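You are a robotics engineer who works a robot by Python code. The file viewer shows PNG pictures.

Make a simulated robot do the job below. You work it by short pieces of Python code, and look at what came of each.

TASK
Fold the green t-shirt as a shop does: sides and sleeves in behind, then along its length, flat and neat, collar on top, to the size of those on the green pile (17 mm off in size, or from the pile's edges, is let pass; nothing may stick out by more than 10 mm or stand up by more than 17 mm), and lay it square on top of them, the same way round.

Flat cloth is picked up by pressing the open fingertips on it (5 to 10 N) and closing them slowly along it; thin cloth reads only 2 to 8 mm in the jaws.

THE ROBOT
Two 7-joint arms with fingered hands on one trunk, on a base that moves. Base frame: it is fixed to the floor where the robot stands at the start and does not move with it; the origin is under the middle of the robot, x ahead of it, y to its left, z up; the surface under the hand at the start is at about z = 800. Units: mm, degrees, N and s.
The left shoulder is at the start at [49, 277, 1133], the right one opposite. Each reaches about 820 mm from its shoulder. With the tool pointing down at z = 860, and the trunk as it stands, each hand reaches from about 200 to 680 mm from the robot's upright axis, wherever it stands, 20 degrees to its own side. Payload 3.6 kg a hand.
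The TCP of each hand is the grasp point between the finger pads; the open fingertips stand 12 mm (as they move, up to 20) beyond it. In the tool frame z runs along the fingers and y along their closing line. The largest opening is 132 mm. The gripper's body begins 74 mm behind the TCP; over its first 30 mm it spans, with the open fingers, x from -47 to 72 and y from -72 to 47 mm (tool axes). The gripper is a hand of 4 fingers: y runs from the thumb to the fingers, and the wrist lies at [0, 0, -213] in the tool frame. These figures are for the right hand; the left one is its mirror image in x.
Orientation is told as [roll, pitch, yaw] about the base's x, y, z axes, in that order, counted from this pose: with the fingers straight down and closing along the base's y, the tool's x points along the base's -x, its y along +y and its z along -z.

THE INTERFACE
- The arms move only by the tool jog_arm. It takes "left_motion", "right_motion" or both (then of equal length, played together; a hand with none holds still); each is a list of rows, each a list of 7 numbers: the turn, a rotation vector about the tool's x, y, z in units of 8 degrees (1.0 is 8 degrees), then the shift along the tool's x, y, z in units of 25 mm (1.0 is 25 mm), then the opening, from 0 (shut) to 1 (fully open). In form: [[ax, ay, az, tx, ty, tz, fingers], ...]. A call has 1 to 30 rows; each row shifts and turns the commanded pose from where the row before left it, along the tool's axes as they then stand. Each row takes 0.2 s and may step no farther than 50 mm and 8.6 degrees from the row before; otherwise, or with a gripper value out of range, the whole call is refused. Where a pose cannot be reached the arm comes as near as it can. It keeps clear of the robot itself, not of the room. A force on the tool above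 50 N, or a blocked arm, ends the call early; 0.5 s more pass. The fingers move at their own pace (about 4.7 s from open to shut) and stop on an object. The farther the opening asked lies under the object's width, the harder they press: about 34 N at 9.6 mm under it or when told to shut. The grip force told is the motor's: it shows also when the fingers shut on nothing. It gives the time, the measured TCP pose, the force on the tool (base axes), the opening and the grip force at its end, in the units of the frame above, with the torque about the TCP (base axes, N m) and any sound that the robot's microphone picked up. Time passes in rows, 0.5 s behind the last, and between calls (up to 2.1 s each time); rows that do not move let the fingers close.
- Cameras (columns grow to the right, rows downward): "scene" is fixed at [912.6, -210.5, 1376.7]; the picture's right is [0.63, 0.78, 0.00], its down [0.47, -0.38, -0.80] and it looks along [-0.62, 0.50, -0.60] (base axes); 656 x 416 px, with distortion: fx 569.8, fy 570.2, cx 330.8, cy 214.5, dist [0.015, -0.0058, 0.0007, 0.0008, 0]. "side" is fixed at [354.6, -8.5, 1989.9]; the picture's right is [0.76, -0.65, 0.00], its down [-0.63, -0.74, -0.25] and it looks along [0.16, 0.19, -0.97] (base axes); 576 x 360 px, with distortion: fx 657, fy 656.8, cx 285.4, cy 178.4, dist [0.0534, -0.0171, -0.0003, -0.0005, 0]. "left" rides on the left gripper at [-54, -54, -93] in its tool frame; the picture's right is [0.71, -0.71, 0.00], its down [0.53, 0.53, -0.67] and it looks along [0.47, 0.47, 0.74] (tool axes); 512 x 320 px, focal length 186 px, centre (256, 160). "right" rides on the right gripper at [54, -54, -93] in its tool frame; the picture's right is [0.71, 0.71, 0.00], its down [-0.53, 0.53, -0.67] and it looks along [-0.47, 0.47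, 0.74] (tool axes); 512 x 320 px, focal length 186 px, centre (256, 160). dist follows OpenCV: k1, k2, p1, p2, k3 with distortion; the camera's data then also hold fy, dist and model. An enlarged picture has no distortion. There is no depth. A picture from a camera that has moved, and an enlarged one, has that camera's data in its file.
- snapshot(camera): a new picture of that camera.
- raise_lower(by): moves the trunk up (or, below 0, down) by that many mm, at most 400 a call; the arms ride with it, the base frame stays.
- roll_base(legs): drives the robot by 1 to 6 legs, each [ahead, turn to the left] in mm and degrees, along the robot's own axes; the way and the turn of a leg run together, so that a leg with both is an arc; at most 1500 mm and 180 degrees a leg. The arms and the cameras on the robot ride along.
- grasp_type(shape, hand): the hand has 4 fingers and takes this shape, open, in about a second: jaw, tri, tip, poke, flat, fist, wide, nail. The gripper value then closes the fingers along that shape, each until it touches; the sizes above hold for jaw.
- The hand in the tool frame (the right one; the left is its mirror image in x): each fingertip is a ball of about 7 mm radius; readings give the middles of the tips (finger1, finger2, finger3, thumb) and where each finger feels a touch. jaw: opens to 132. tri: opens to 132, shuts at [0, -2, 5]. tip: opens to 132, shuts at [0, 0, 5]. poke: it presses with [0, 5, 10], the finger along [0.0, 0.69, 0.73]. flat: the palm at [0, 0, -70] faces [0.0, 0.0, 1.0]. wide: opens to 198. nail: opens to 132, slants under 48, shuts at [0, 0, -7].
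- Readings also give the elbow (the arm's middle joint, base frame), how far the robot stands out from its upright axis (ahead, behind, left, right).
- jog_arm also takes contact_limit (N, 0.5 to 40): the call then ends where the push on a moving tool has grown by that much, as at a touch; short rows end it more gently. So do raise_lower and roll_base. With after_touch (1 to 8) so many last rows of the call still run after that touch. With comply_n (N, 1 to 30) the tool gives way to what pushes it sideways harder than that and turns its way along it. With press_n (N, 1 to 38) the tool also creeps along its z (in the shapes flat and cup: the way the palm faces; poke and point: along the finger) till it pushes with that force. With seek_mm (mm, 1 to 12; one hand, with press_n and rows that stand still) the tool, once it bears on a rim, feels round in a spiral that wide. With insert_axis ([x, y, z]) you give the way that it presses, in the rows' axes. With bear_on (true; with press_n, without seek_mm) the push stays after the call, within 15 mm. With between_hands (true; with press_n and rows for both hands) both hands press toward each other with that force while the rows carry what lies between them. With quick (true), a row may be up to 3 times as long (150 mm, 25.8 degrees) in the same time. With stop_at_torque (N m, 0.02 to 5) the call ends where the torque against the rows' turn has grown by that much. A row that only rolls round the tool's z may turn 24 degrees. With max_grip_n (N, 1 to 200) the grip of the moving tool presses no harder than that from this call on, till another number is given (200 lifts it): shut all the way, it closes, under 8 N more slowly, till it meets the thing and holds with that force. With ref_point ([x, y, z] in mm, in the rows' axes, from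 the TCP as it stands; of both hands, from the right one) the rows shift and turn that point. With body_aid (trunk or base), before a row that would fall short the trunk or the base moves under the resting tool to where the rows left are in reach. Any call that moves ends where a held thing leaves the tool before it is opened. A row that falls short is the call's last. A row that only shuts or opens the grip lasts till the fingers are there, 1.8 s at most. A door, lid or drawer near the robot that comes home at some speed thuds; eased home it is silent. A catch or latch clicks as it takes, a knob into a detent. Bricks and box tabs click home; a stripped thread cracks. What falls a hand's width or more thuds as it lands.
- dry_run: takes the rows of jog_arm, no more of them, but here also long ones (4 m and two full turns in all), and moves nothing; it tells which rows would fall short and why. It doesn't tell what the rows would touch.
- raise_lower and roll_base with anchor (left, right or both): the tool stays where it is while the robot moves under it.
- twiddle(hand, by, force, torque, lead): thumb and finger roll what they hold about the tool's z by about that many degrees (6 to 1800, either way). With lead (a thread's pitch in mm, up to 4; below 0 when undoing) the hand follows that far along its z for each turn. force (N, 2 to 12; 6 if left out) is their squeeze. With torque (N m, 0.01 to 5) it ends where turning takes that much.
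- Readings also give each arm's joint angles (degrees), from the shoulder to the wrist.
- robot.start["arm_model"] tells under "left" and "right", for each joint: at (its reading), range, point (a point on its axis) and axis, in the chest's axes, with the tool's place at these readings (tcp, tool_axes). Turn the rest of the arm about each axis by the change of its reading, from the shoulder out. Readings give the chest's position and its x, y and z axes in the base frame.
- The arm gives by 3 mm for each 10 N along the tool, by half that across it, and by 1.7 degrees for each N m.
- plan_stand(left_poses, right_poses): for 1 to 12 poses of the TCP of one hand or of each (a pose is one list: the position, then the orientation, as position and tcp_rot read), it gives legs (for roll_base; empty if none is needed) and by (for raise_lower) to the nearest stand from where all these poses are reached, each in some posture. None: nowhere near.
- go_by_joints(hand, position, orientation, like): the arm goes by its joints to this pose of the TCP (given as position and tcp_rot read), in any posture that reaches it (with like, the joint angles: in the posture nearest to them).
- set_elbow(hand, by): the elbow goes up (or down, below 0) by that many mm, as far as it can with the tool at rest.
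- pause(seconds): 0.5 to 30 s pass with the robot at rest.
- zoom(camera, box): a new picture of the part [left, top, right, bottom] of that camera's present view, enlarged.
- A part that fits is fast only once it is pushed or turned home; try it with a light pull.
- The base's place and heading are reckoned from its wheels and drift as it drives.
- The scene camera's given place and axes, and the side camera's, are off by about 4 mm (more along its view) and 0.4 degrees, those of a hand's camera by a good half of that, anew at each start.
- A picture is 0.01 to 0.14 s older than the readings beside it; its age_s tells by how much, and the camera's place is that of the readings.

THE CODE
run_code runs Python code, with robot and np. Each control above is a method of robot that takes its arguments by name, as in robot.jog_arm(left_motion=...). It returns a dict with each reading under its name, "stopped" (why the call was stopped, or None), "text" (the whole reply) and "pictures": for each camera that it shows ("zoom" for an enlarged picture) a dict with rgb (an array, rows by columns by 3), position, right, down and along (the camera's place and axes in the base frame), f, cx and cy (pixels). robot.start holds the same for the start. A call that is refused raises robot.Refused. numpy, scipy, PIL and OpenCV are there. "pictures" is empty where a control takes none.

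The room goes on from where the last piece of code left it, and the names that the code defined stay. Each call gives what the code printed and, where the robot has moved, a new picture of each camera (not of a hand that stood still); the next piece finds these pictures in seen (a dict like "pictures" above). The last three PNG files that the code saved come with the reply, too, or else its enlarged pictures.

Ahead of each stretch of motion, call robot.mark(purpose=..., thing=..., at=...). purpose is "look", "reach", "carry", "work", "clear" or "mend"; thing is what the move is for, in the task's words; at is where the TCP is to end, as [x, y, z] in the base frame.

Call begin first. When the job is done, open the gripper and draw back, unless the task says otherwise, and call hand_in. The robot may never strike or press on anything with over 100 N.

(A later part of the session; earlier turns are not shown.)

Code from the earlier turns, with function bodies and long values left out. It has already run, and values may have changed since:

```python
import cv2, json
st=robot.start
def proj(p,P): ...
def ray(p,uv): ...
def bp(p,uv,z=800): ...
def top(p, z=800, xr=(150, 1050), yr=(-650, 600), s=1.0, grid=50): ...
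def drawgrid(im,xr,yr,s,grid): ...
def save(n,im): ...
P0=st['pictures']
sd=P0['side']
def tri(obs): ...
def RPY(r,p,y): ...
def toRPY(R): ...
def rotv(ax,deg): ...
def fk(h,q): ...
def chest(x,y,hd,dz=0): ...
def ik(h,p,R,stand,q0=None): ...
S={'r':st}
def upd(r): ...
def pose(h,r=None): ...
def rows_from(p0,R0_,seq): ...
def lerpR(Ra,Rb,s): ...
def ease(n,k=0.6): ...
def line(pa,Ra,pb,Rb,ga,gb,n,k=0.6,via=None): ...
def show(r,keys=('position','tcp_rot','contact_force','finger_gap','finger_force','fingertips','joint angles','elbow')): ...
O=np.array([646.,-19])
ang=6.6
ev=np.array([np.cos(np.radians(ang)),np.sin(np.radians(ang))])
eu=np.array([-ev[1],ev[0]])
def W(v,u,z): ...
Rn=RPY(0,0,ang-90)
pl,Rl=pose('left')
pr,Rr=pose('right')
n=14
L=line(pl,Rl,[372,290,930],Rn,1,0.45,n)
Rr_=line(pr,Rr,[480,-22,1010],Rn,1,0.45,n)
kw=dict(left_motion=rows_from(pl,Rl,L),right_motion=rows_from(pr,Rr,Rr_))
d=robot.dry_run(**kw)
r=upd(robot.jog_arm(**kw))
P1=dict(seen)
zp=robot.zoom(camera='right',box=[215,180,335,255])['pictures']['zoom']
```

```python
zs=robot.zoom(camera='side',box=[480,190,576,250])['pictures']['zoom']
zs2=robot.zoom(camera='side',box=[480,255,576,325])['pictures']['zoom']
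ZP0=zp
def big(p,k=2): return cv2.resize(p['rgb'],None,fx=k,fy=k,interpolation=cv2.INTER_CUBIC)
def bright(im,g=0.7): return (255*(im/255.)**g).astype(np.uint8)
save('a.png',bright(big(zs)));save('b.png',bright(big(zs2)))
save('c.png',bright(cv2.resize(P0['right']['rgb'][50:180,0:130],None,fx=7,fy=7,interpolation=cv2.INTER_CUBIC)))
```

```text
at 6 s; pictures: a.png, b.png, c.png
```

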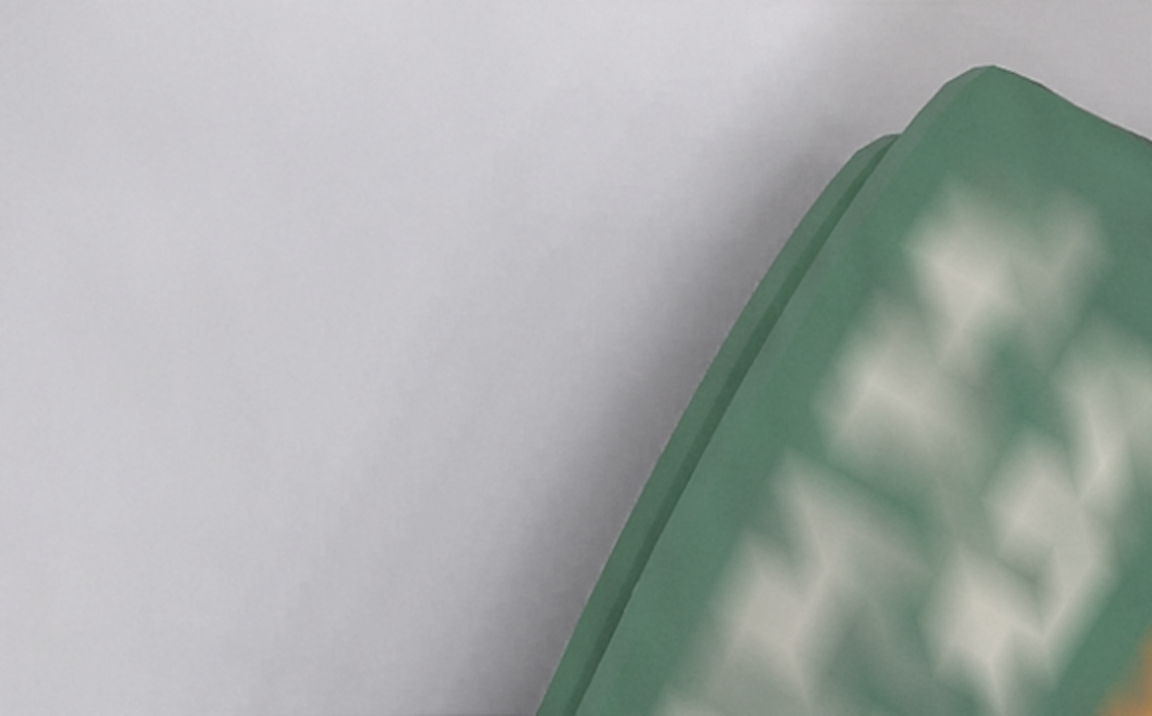

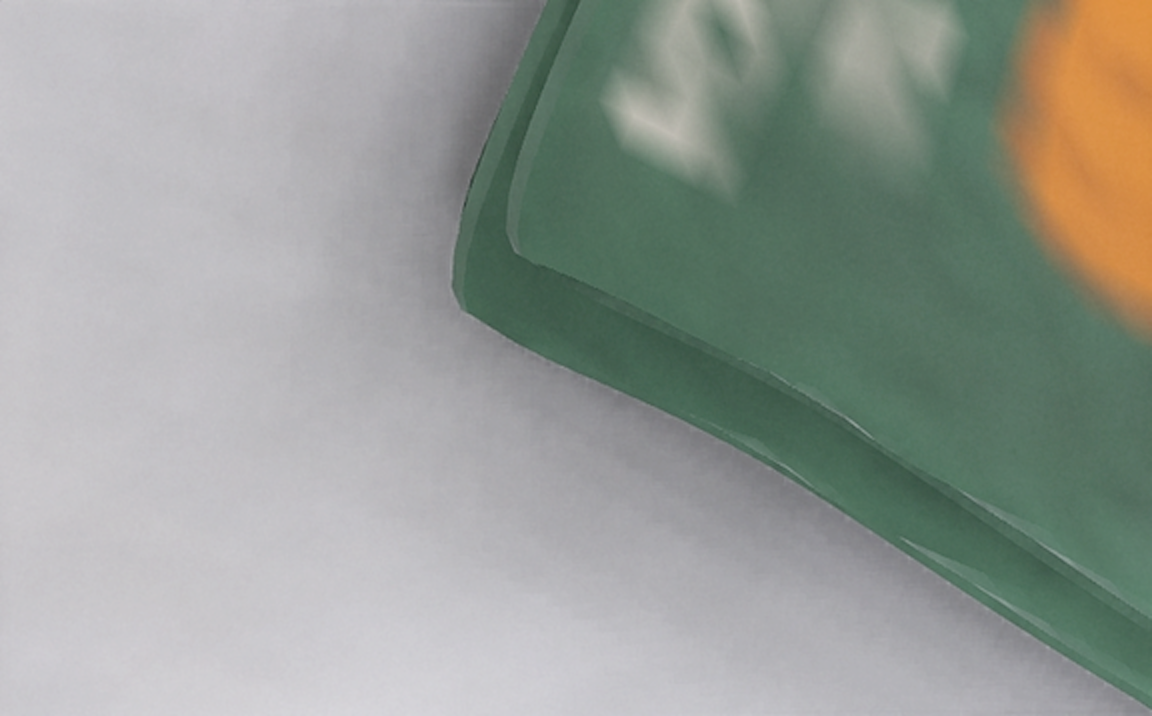

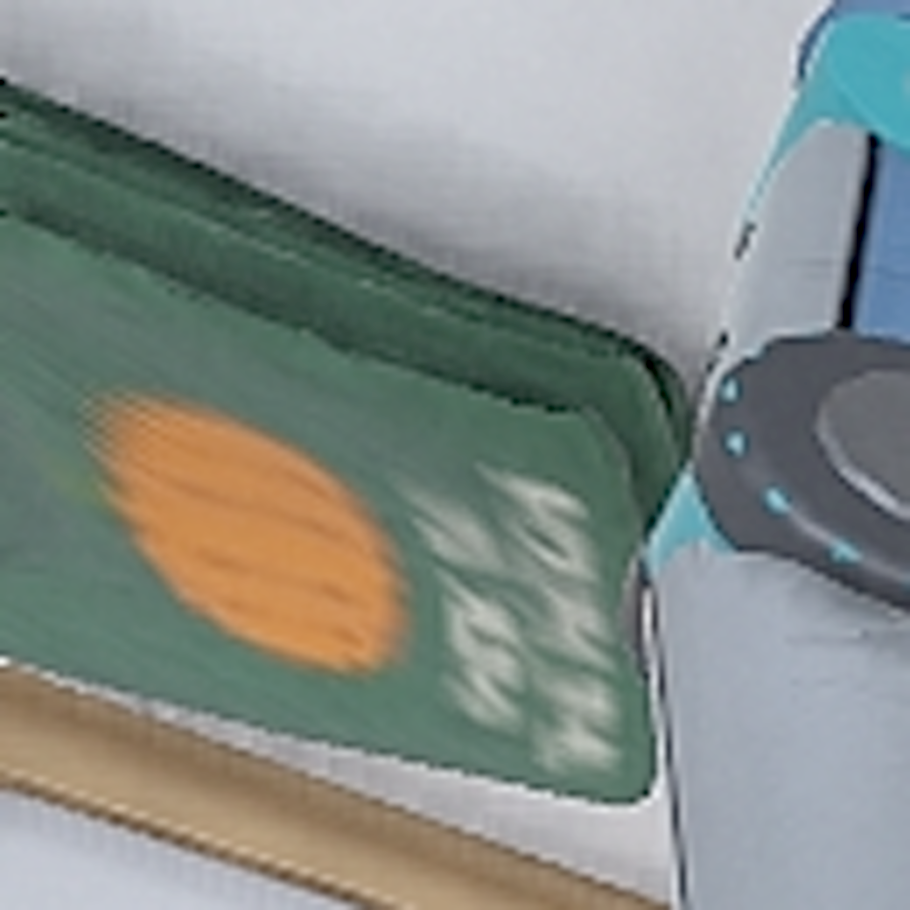

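```python
def h2(u,v,k=2,o=(0,0)): return np.array([(u+0.5)/k-0.5+o[0],(v+0.5)/k-0.5+o[1]])
R0p=P0['right']
print('top NL',tri([(zs2,h2(518,254)),(ZP0,h2(478,218)),(R0p,h2(590,410,7,(0,50)))]))
print('low NL',tri([(zs2,h2(465,311)),(ZP0,h2(455,147)),(R0p,h2(630,360,7,(0,50)))]))
print('top FL',tri([(zs,h2(990,66)),(R0p,h2(645,802,7,(0,50)))]))
print('text',tri([(zs2,h2(735,195)),(ZP0,h2(500,318)),(R0p,h2(480,466,7,(0,50)))]))
print('circle near-left edge',tri([(zs2,h2(1005,125)),(ZP0,h2(545,393))]))
for z in (835,845,855):
    print(z,'NR top',bp(ZP0,[h2(158,500)],z),'neck',bp(ZP0,[h2(218,543)],z))
print('bottom corners',bp(ZP0,[h2(150,375),h2(475,113)],803))
save('a.png',bright(top(sd,z=845,xr=(650,1100),yr=(-450,-50),s=2)))
save('b.png',bright(top(R0p,z=845,xr=(650,1100),yr=(-450,-50),s=2)))
```

```text
top NL (array([ 734.10037596, -180.21611847,  851.6831805 ]), [array([ -1.2, -10.3]), array([-4.4,  2.5]), array([ 0.5, -0.8])])
low NL (array([ 728.10630745, -183.37338276,  830.87587061]), [array([ -1.3, -13.9]), array([-5.6,  3.9]), array([ 0.8, -1.2])])
top FL (array([ 894.01248993, -126.03511816,  855.35484131]), [array([-5.5, -6. ]), array([-1. , -0.5])])
text (array([ 764.9109786 , -194.74628837,  862.41882121]), [array([ -2.4, -11.3]), array([-3.8,  2.4]), array([ 0.1, -1. ])])
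circle near-left edge (array([ 810.96557524, -214.59778268,  857.48355438]), [array([ -4.3, -19.1]), array([-10.5,  -0.1])])
835 NR top [[ 828.21940177 -386.06315054  835.        ]] neck [[ 868.70357281 -392.44127091  835.        ]]
845 NR top [[ 813.06411679 -370.7460872   845.        ]] neck [[ 852.04049747 -376.88666119  845.        ]]
855 NR top [[ 797.90883181 -355.42902387  855.        ]] neck [[ 835.37742213 -361.33205147  855.        ]]
bottom corners [[ 801.14247241 -368.87542992  803.        ]
 [ 748.3788338  -184.91620626  803.        ]]
at 6 s; pictures: a.png, b.png
```

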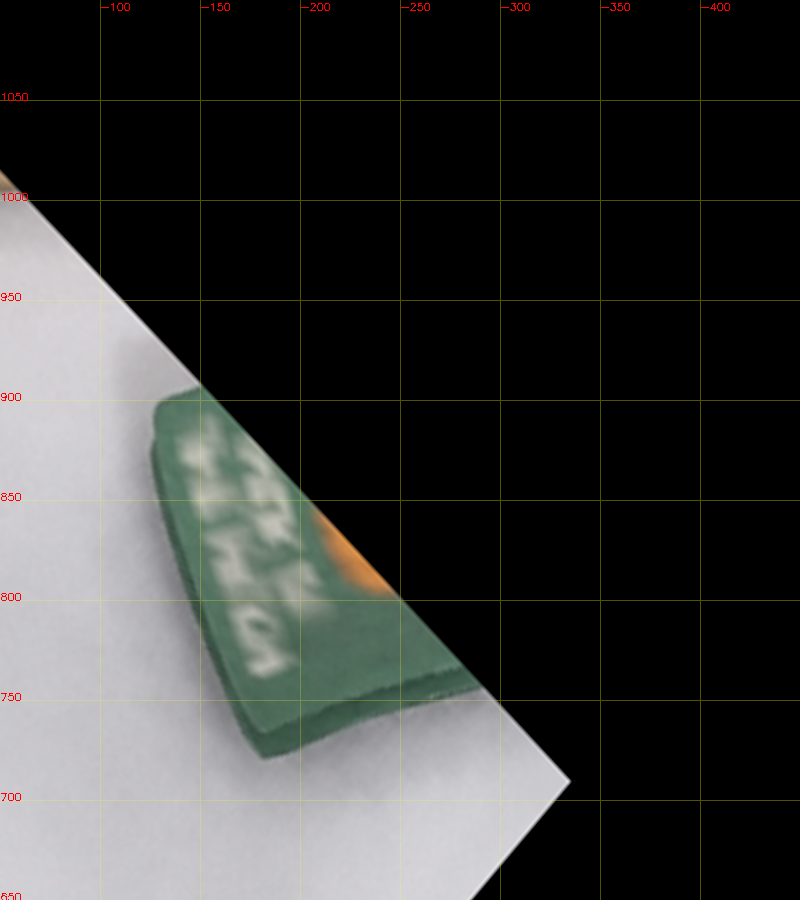

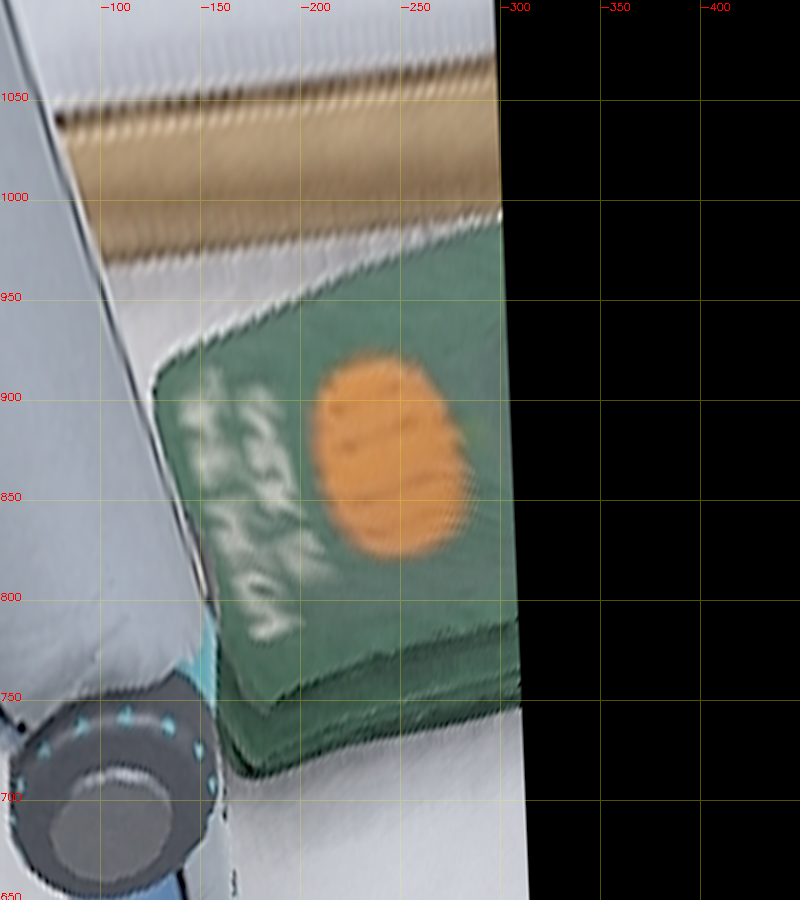

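```python
def VU(P): 
    d=np.atleast_2d(P)[:,:2]-O; return np.round(np.c_[d@ev,d@eu],1)
def topS(p,z=805,vr=(-300,300),ur=(-60,500),s=2.0,grid=20,lab=2):
    vs=np.arange(vr[1],vr[0],-1/s); us=np.arange(ur[1],ur[0],-1/s)
    V,U=np.meshgrid(vs,us,indexing='ij')
    XY=O+V[...,None]*ev+U[...,None]*eu
    uv=proj(p,np.concatenate([XY,np.full(V.shape+(1,),z)],-1)).astype(np.float32)
    im=bright(cv2.remap(np.ascontiguousarray(p['rgb']),uv[...,0],uv[...,1],cv2.INTER_CUBIC),0.8)
    return drawgrid(im,vr,ur,s,grid) if grid else im
zl=robot.zoom(camera='left',box=[130,10,310,130])['pictures']['zoom']
zr=robot.zoom(camera='right',box=[220,10,380,110])['pictures']['zoom']
save('a.png',topS(zl,806,(-300,-140),(200,420),4))
save('b.png',topS(zr,806,(-220,-60),(-60,140),4))
save('c.png',topS(P1['side'],806,(-300,300),(-60,500),1.6,50))
```

```text
at 6 s; pictures: a.png, b.png, c.png
```

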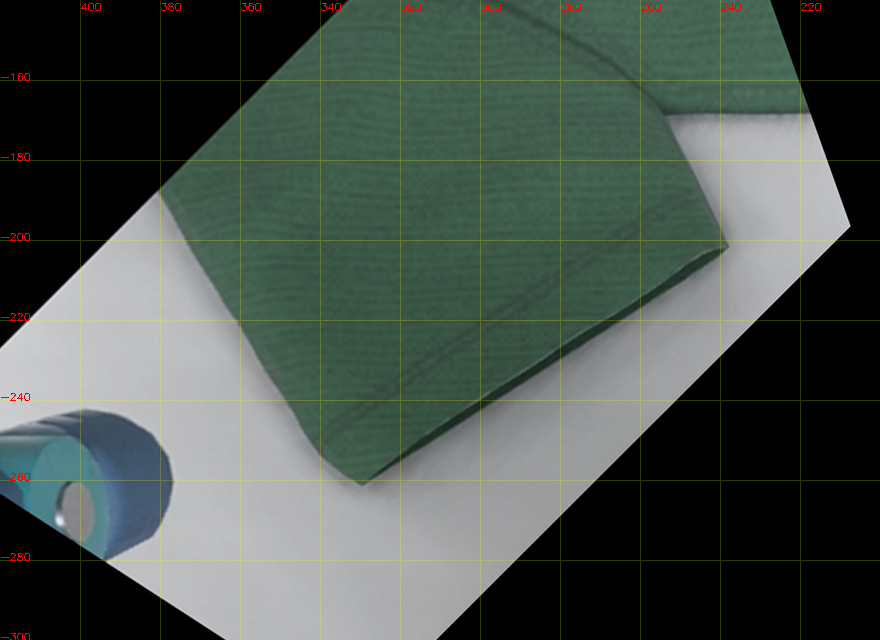

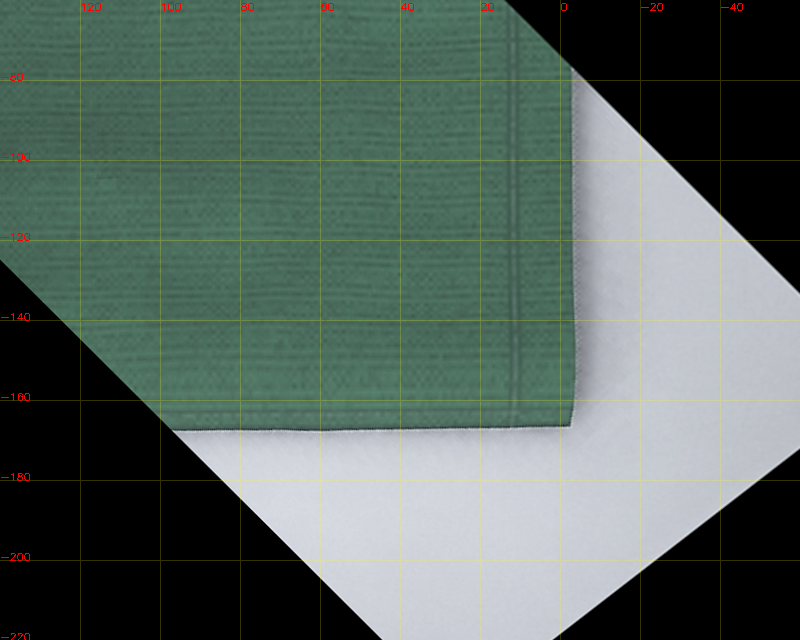

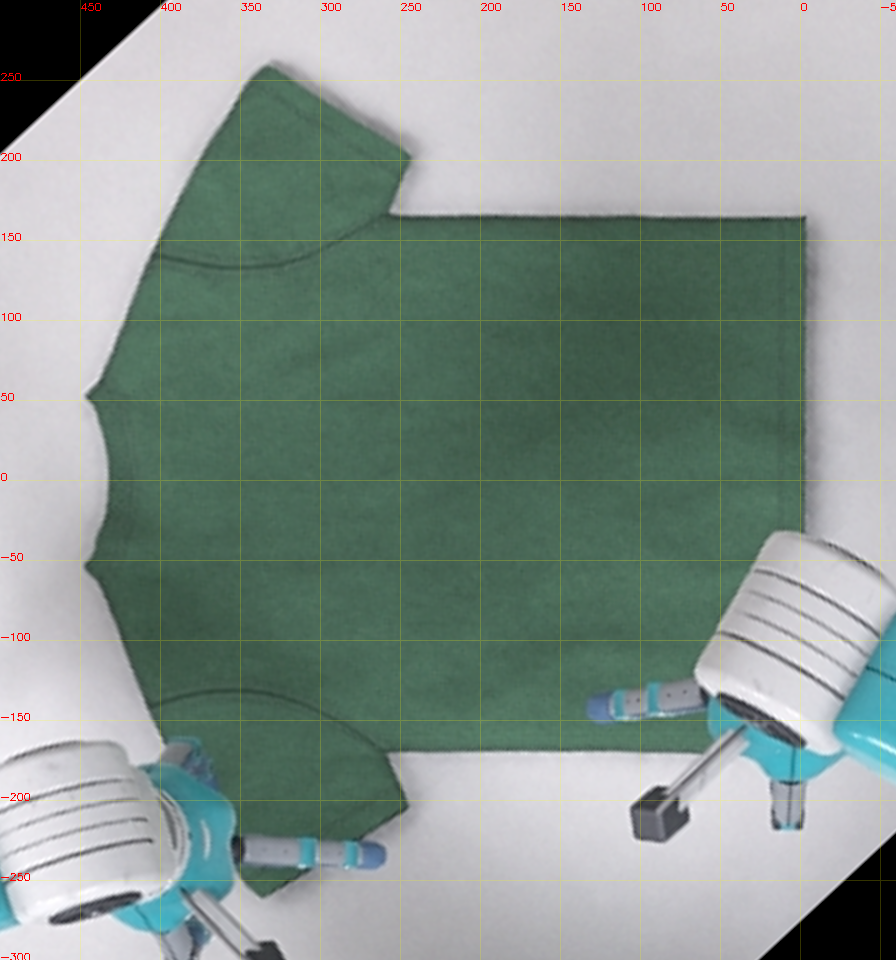

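```python
CMD={}
def go(L=None,R=None,dry=False,quiet=False,start=None,**k):
    kw={}
    for h,seq in (('left',L),('right',R)):
        if seq is not None:
            p,Rm=(start or {}).get(h) or CMD.get(h) or pose(h)
            kw[h+'_motion']=rows_from(p,Rm,seq)
    if dry:
        d=robot.dry_run(**kw); print(d['text']); return d
    r=upd(robot.jog_arm(**kw,**k))
    for h,seq in (('left',L),('right',R)):
        if seq is not None:
            CMD[h]=(np.array(seq[-1][0],float),seq[-1][1]) if not (r['stopped'] or 'press_n' in k or 'contact_limit' in k) else None
    if not quiet: brief(r)
    return r
def brief(r):
    print('t',r['t'],'stopped',r['stopped'],'base',r['robot x, y, heading'],'chest z',r['chest position'][2])
    for h in ('left','right'):
        p=r[h+'_position']; print(h,p,'vu',VU(p)[0],r[h+'_tcp_rot'],'F',r[h+'_contact_force'],'gap',r[h+'_finger_gap'],'grip',r[h+'_finger_force'],'q',r[h+'_joint angles'])
    ex={k:r[k] for k in r if k not in st and k!='pictures' and 'allow a turn' not in k}
    if ex: print(ex)
def cur(h): return CMD.get(h) or pose(h)
CMD['left']=(np.array([372.,290,930]),Rn); CMD['right']=(np.array([480.,-22,1010]),Rn)
g=36/132
robot.mark(purpose='reach',thing='green t-shirt: near sleeve and near hem corner',at=W(-228,326,815).tolist())
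L=line(*cur('left'),W(-228,326,826),Rn,0.45,g,10); Rr_=line(*cur('right'),W(-138,9,826),Rn,0.45,g,10)
go(L,Rr_,dry=True)
r=go(L,Rr_); print(r['left_fingertips'],r['right_fingertips'])
```

```text
every row is in reach
left fingertips at the last pose, as now bent (base frame): [[393.0, 183.0, 837.0], [418.0, 283.0, 823.0], [371.0, 374.0, 837.0], [346.0, 275.0, 822.0]]
right fingertips at the last pose, as now bent (base frame): [[497.0, 66.0, 835.0], [544.0, -22.0, 823.0], [519.0, -117.0, 833.0], [472.0, -30.0, 823.0]]
t 8.4 stopped None base [-2.1, -0.2, 0.1] chest z 1118.0
left [381.7, 278.6, 827.3] vu [-228.3  326. ] [0.0, 0.0, -83.3] F [-0.2, 0.3, 0.1] gap 35.0 grip 0.1 q [61.2, 68.8, -69.4, 121.4, -101.4, 80.1, -107.4]
right [507.4, -26.3, 828.0] vu [-138.5    8.7] [-0.1, -0.1, -83.5] F [-0.2, 0.1, -0.1] gap 37.7 grip 0.1 q [94.6, 19.8, -97.5, 68.1, 102.5, -68.6, 57.4]
[[-93.6, 0.4, -6.8], [0.0, 23.2, 5.1], [93.8, 0.4, -6.9], [0.4, -24.7, 4.4]] [[95.6, 0.9, -10.2], [-0.2, 24.9, 5.0], [-92.3, -0.7, -5.6], [0.2, -24.3, 4.6]]
at 8 s; pictures: scene, right, left, side
```

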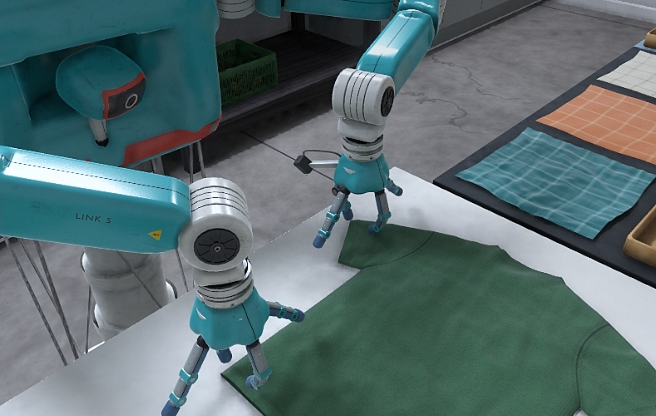

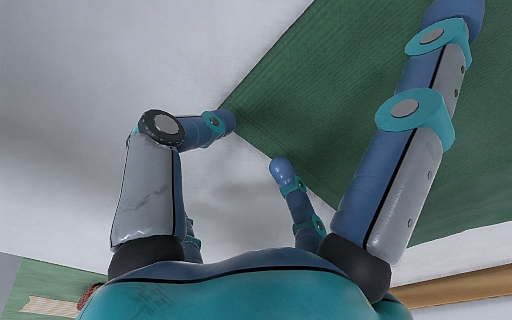

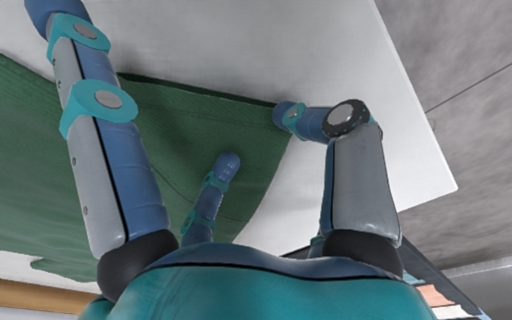

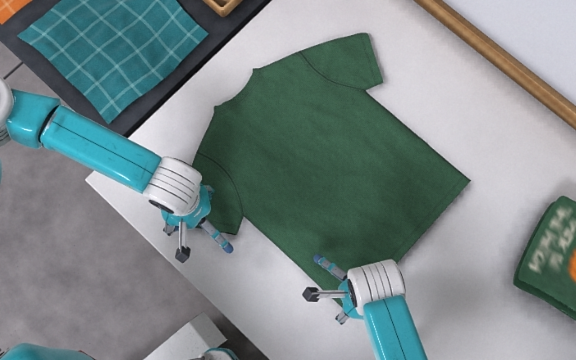

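```python
def tips(h,r=None):
    r=r or S['r']; p,R=pose(h,r); return p+np.array(r[h+'_fingertips'])@R.T
def mark_tips(im,h,vr,ur,s):
    for t in tips(h):
        v,u=VU(t)[0]; cv2.circle(im,(int((ur[1]-u)*s),int((vr[1]-v)*s)),int(7*s),(255,0,0),1)
    return im
save('a.png',mark_tips(topS(seen['left'],806,(-300,-160),(240,400),5),'left',(-300,-160),(240,400),5))
save('b.png',mark_tips(topS(seen['right'],806,(-210,-70),(-60,100),5),'right',(-210,-70),(-60,100),5))
```

```text
at 8 s; pictures: a.png, b.png
```

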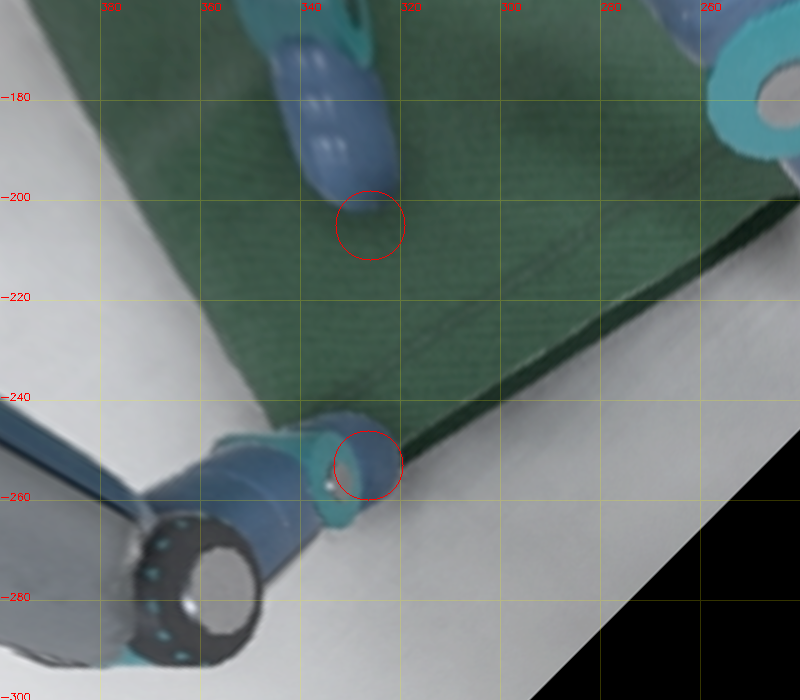

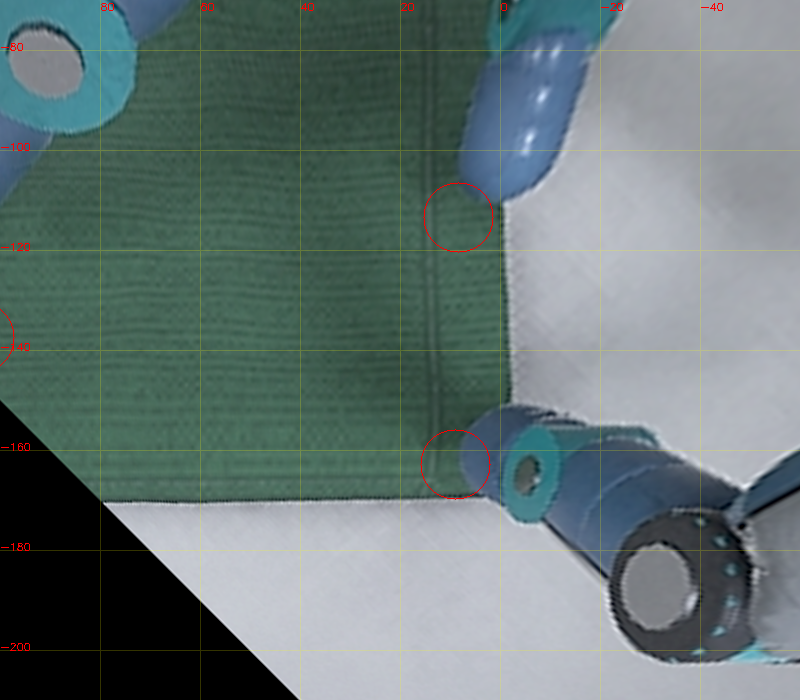

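```python
robot.mark(purpose='reach',thing='green t-shirt: pinch near sleeve and hem corner',at=W(-228,326,813).tolist())
L=[(W(-228,327,821),Rn,g)]*7; Rr_=[(W(-139,12,821),Rn,g)]*7
r=go(L,Rr_,press_n=7)
print(r['left_fingertips'],r['right_fingertips'])
def closerows(g0,n=6): return [[0,0,0,0,0,0,float(g0*(1-(i+1)/n))] for i in range(n)]+[[0,0,0,0,0,0,0]]*2
r=upd(robot.jog_arm(left_motion=closerows(g),right_motion=closerows(g),press_n=7)); brief(r)
print(r['left_fingertips'],r['right_fingertips']); print(r['text'])
```

```text
t 10.3 stopped None base [-2.1, -0.2, 0.1] chest z 1118.0
left [382.1, 279.2, 815.8] vu [-227.9  326.6] [0.0, -0.1, -83.4] F [-0.7, 0.8, 7.6] gap 36.5 grip 0.1 q [60.1, 68.1, -70.1, 120.4, -102.8, 79.1, -108.0]
right [505.7, -23.4, 806.5] vu [-139.9   11.8] [0.0, -0.1, -83.5] F [-0.1, 0.1, 2.4] gap 30.7 grip 3.2 q [92.5, 18.1, -98.1, 66.3, 101.0, -67.2, 57.4]
{'left_mean force': [-0.36, 0.71, 5.47], 'right_mean force': [0.41, -0.14, 2.1]}
[[-93.6, 0.4, -6.8], [0.0, 23.2, 5.1], [93.8, 0.4, -6.9], [0.2, -23.7, 5.1]] [[92.3, 0.6, -5.9], [-0.1, 13.7, 0.8], [-89.7, 0.1, -4.3], [-0.4, -15.6, 1.9]]
t 15.1 stopped None base [-2.1, -0.2, 0.1] chest z 1118.1
left [382.1, 279.5, 812.0] vu [-227.8  326.9] [0.2, -0.1, -83.4] F [0.3, 0.0, 6.7] gap 13.4 grip 34.0 q [59.7, 67.9, -70.3, 120.2, -103.5, 78.7, -107.9]
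right [506.4, -22.9, 805.3] vu [-139.1   12.2] [0.1, 0.1, -83.4] F [-0.8, -0.4, 8.3] gap 15.1 grip 34.1 q [92.2, 18.0, -97.8, 65.9, 100.7, -67.2, 57.1]
{'left_mean force': [-0.17, 0.31, 7.47], 'right_mean force': [-0.54, -0.62, 6.58]}
[[-84.2, 0.7, -0.2], [0.1, 6.2, 1.3], [83.8, -1.0, -0.7], [0.1, -6.8, 2.4]] [[79.8, 0.2, 1.7], [0.3, 6.9, 0.8], [-80.0, -0.9, 1.5], [0.4, -6.6, 1.0]]
t: 15.1
left_position: [382.1, 279.5, 812.0]
left_tcp_rot: [0.2, -0.1, -83.4]
left_contact_force: [0.3, 0.0, 6.7]
left_mean force: [-0.17, 0.31, 7.47]
left_torque: [-0.04, 0.02, 0.0]
left_finger_gap: 13.4
left_finger_force: 34.0
left_shape: tip
left_fingertips: [[-84.2, 0.7, -0.2], [0.1, 6.2, 1.3], [83.8, -1.0, -0.7], [0.1, -6.8, 2.4]]
left_joint angles: [59.7, 67.9, -70.3, 120.2, -103.5, 78.7, -107.9]
left_elbow: [239.0, 523.9, 1089.1]
right_position: [506.4, -22.9, 805.3]
right_tcp_rot: [0.1, 0.1, -83.4]
right_contact_force: [-0.8, -0.4, 8.3]
right_mean force: [-0.54, -0.62, 6.58]
right_torque: [0.07, -0.03, -0.01]
right_finger_gap: 15.1
right_finger_force: 34.1
right_shape: tip
right_fingertips: [[79.8, 0.2, 1.7], [0.3, 6.9, 0.8], [-80.0, -0.9, 1.5], [0.4, -6.6, 1.0]]
right_joint angles: [92.2, 18.0, -97.8, 65.9, 100.7, -67.2, 57.1]
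right_elbow: [361.0, -251.1, 1126.1]
left joints allow a turn about the tool's z of: [60.0, -290.0]
right joints allow a turn about the tool's z of: [120.0, -230.0]
trunk travel left (down, up): [-394.0, 282.0]
robot x, y, heading: [-2.1, -0.2, 0.1]
stands out: [560.0, 250.0, 590.0, 340.0]
chest position: [8.5, -0.1, 1118.1]
chest axes: [[0.9992, 0.0, -0.0398], [0.0, 1.0, 0.0002], [0.0398, -0.0002, 0.9992]]
at 15 s; pictures: scene, right, left, side
```

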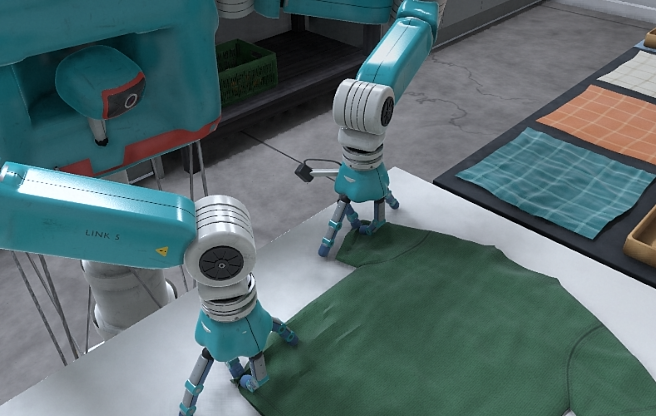

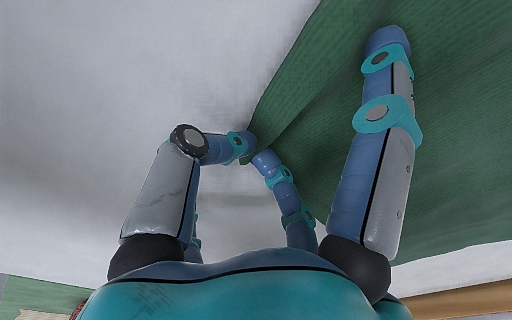

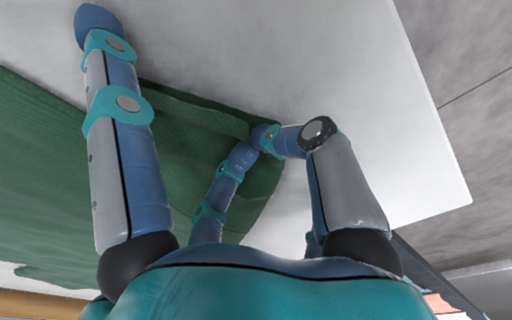

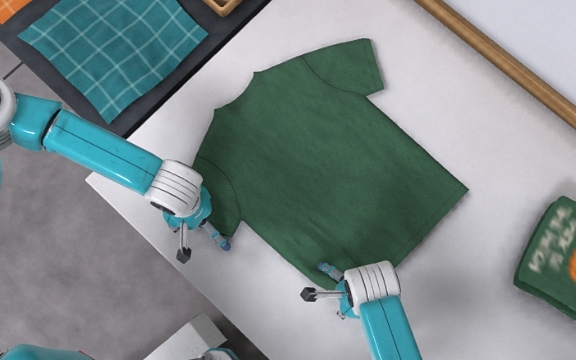

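```python
def zz(cam,box,k=2,g=0.7):
    z=robot.zoom(camera=cam,box=box)['pictures']['zoom']; return z,bright(big(z,k),g)
_,a=zz('left',[190,85,320,190]); _,b=zz('right',[195,95,325,200]); _,c=zz('scene',[180,190,420,416])
save('a.png',a);save('b.png',b);save('c.png',c)
```

```text
at 15 s; pictures: a.png, b.png, c.png
```

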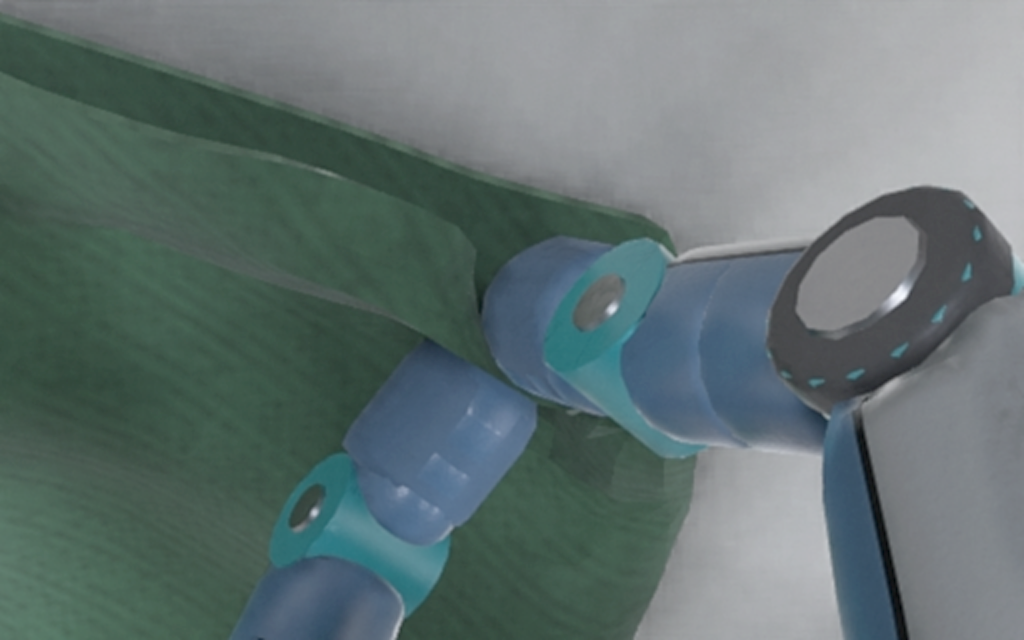

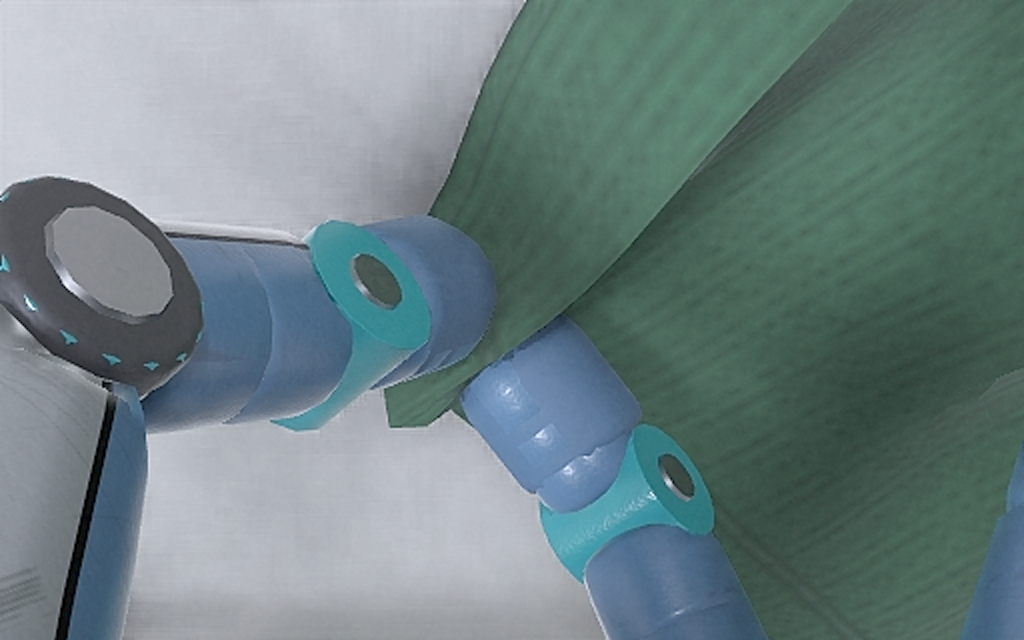

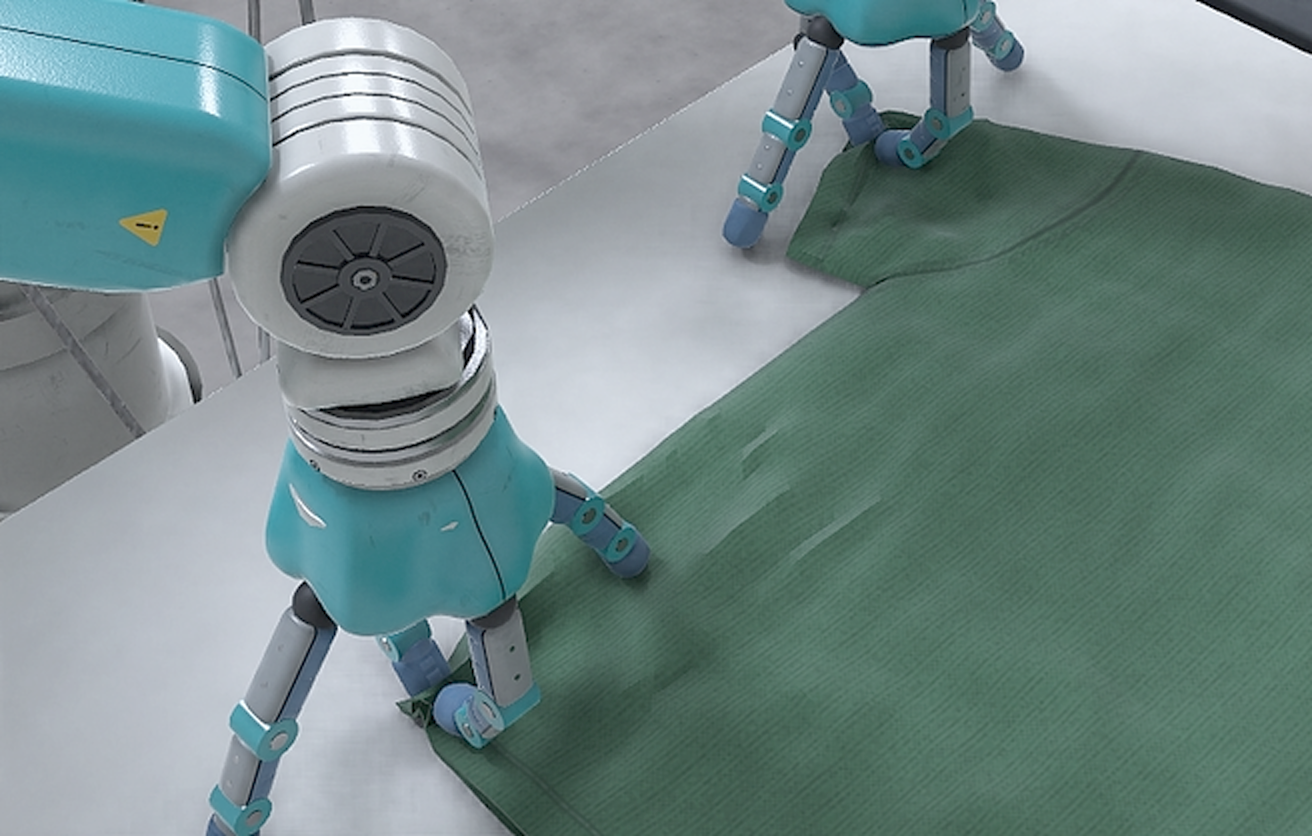

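```python
robot.mark(purpose='work',thing='green t-shirt: draw it nearer by the held side',at=W(-318,327,835).tolist())
CMD['left']=None;CMD['right']=None
pl,Rl=pose('left');pr,Rr=pose('right')
L=line(pl,Rl,W(-236,327,836),Rn,0,0,5,via=W(-228,327,830)); Rr_=line(pr,Rr,W(-147,12,832),Rn,0,0,5,via=W(-139,12,826))
r=go(L,Rr_); print(r['left_fingertips'],r['right_fingertips'])
_,a=zz('left',[160,60,350,200]); _,b=zz('right',[165,70,355,210]); _,c=zz('scene',[180,170,480,416])
save('a.png',a);save('b.png',b);save('c.png',c)
```

```text
t 16.5 stopped None base [-2.1, -0.2, 0.1] chest z 1118.1
left [374.1, 278.4, 833.7] vu [-235.9  326.7] [0.0, 0.0, -83.4] F [0.0, 0.1, -0.5] gap 13.2 grip 34.0 q [61.2, 69.8, -68.8, 123.5, -100.9, 80.6, -106.5]
right [498.4, -24.2, 828.5] vu [-147.2   11.8] [0.0, -0.1, -83.5] F [0.2, 0.1, -0.3] gap 14.9 grip 34.2 q [94.4, 20.5, -96.6, 70.7, 101.0, -68.8, 59.7]
[[-84.2, 0.7, -0.2], [-0.5, 5.0, 0.1], [83.8, -1.0, -0.7], [0.1, -6.8, 2.4]] [[74.6, -0.4, 4.3], [0.3, 6.9, 0.8], [-75.5, 0.1, 3.1], [0.4, -6.6, 1.0]]
at 17 s; pictures: scene, right, left, side, a.png, b.png, c.png
```

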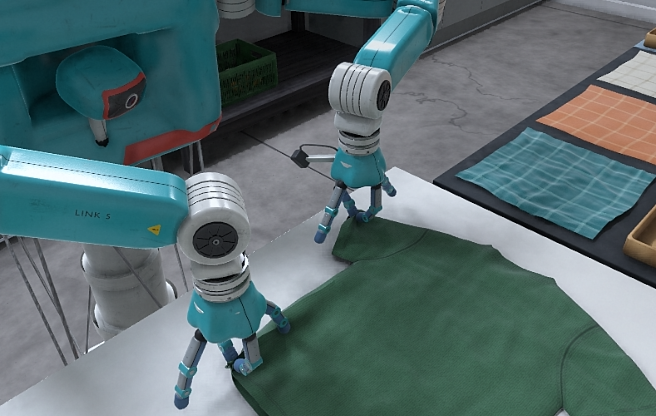

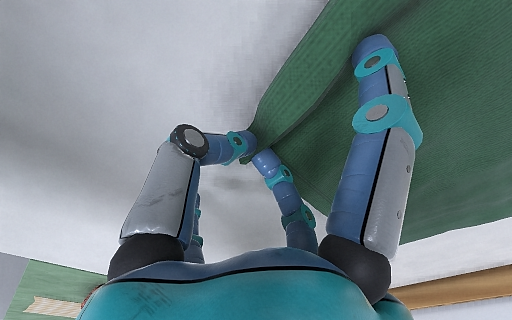

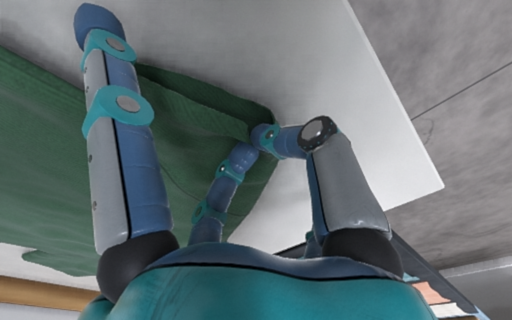

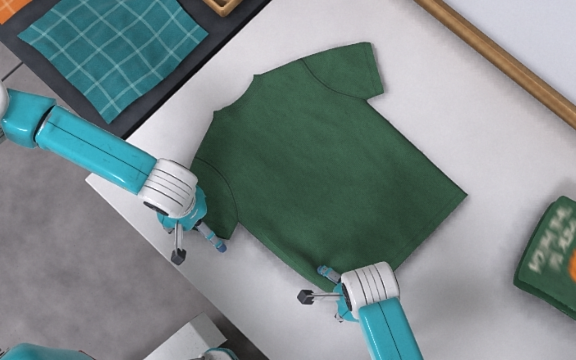

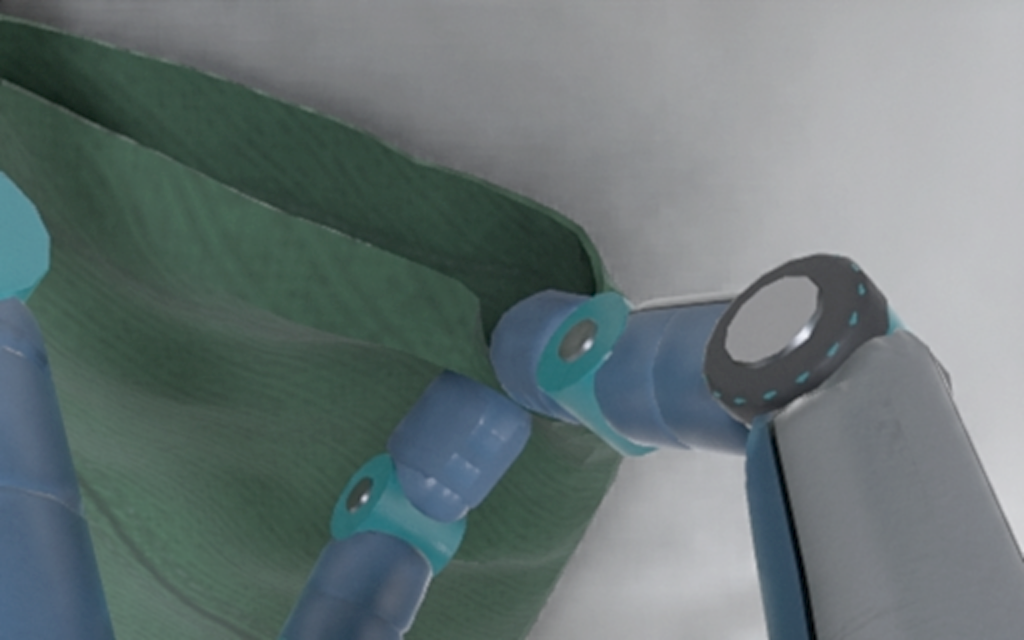

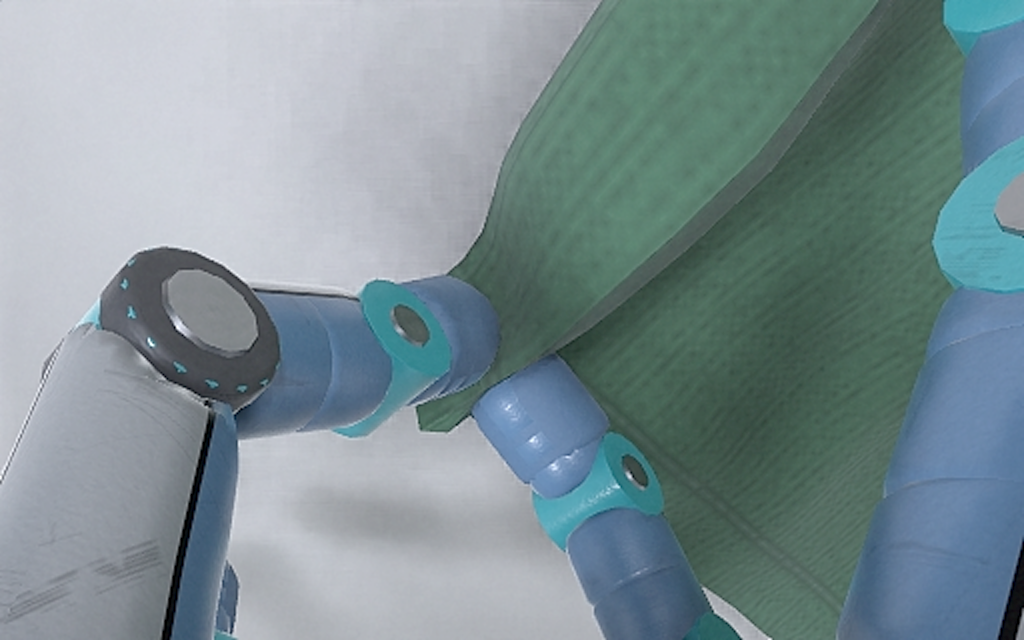

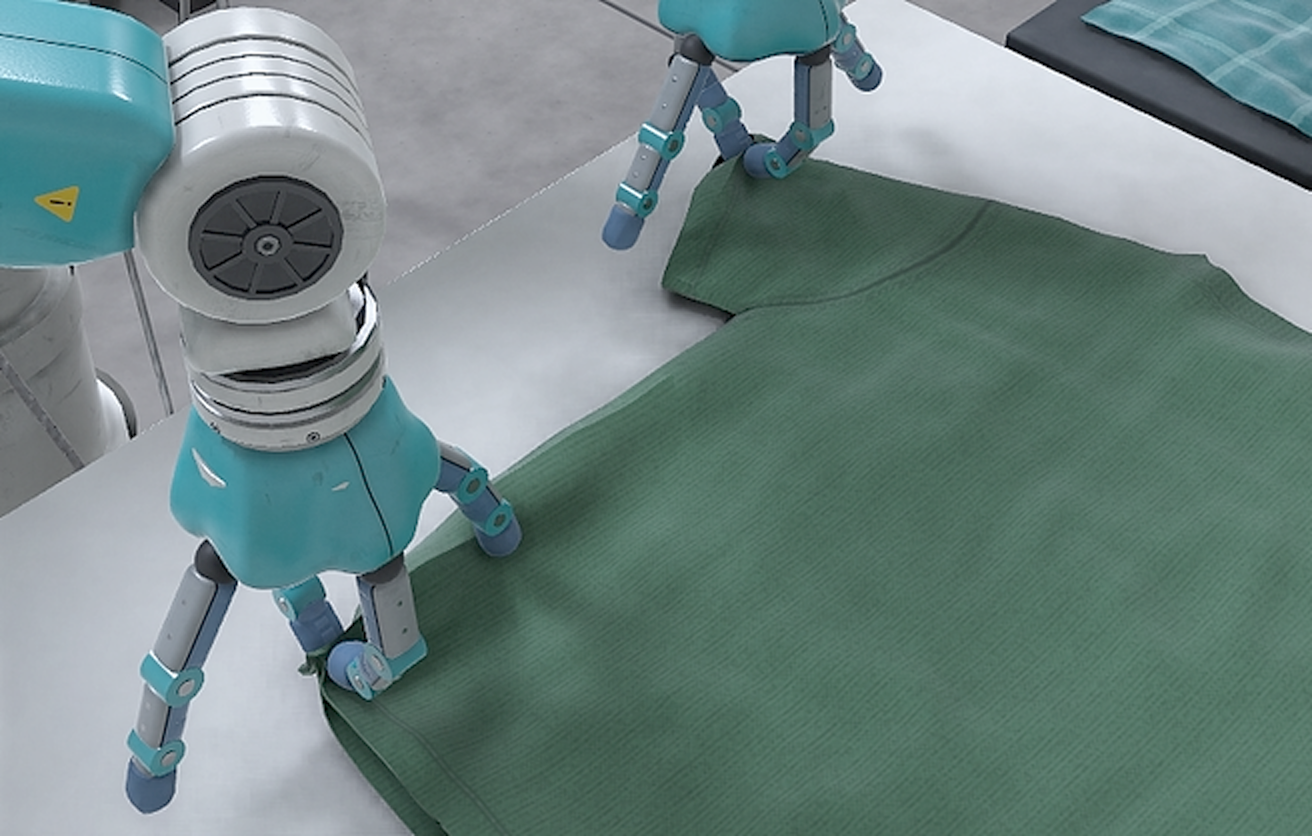

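```python
L=line(*cur('left'),W(-311,327,836),Rn,0,0,9); Rr_=line(*cur('right'),W(-222,12,830),Rn,0,0,9)
go(L,Rr_,dry=True)
r=go(L,Rr_)
s_=robot.snapshot(camera='side')['pictures']['side']; c_=robot.snapshot(camera='scene')['pictures']['scene']
save('a.png',topS(s_,806,(-380,220),(-60,500),1.6,50)); save('b.png',topS(c_,806,(-380,220),(-60,500),1.6,50))
```

```text
every row is in reach
left fingertips at the last pose, as now bent (base frame): [[309.0, 187.0, 833.0], [304.0, 271.0, 832.0], [290.0, 354.0, 834.0], [292.0, 269.0, 831.0]]
right fingertips at the last pose, as now bent (base frame): [[416.0, 42.0, 822.0], [431.0, -32.0, 825.0], [433.0, -107.0, 823.0], [417.0, -34.0, 825.0]]
t 18.8 stopped None base [-2.1, -0.2, 0.1] chest z 1117.5
left [298.9, 270.7, 833.7] vu [-311.5  327.7] [0.0, 0.1, -83.3] F [0.1, 0.1, -0.1] gap 13.2 grip 33.8 q [57.5, 73.7, -69.2, 139.3, -105.5, 81.3, -94.6]
right [424.8, -32.3, 826.5] vu [-221.3   12.2] [0.0, 0.1, -83.4] F [0.2, -0.2, -0.1] gap 14.9 grip 33.9 q [96.6, 26.6, -99.1, 92.7, 96.1, -64.2, 76.1]
at 19 s; pictures: scene, right, left, side, a.png, b.png
```

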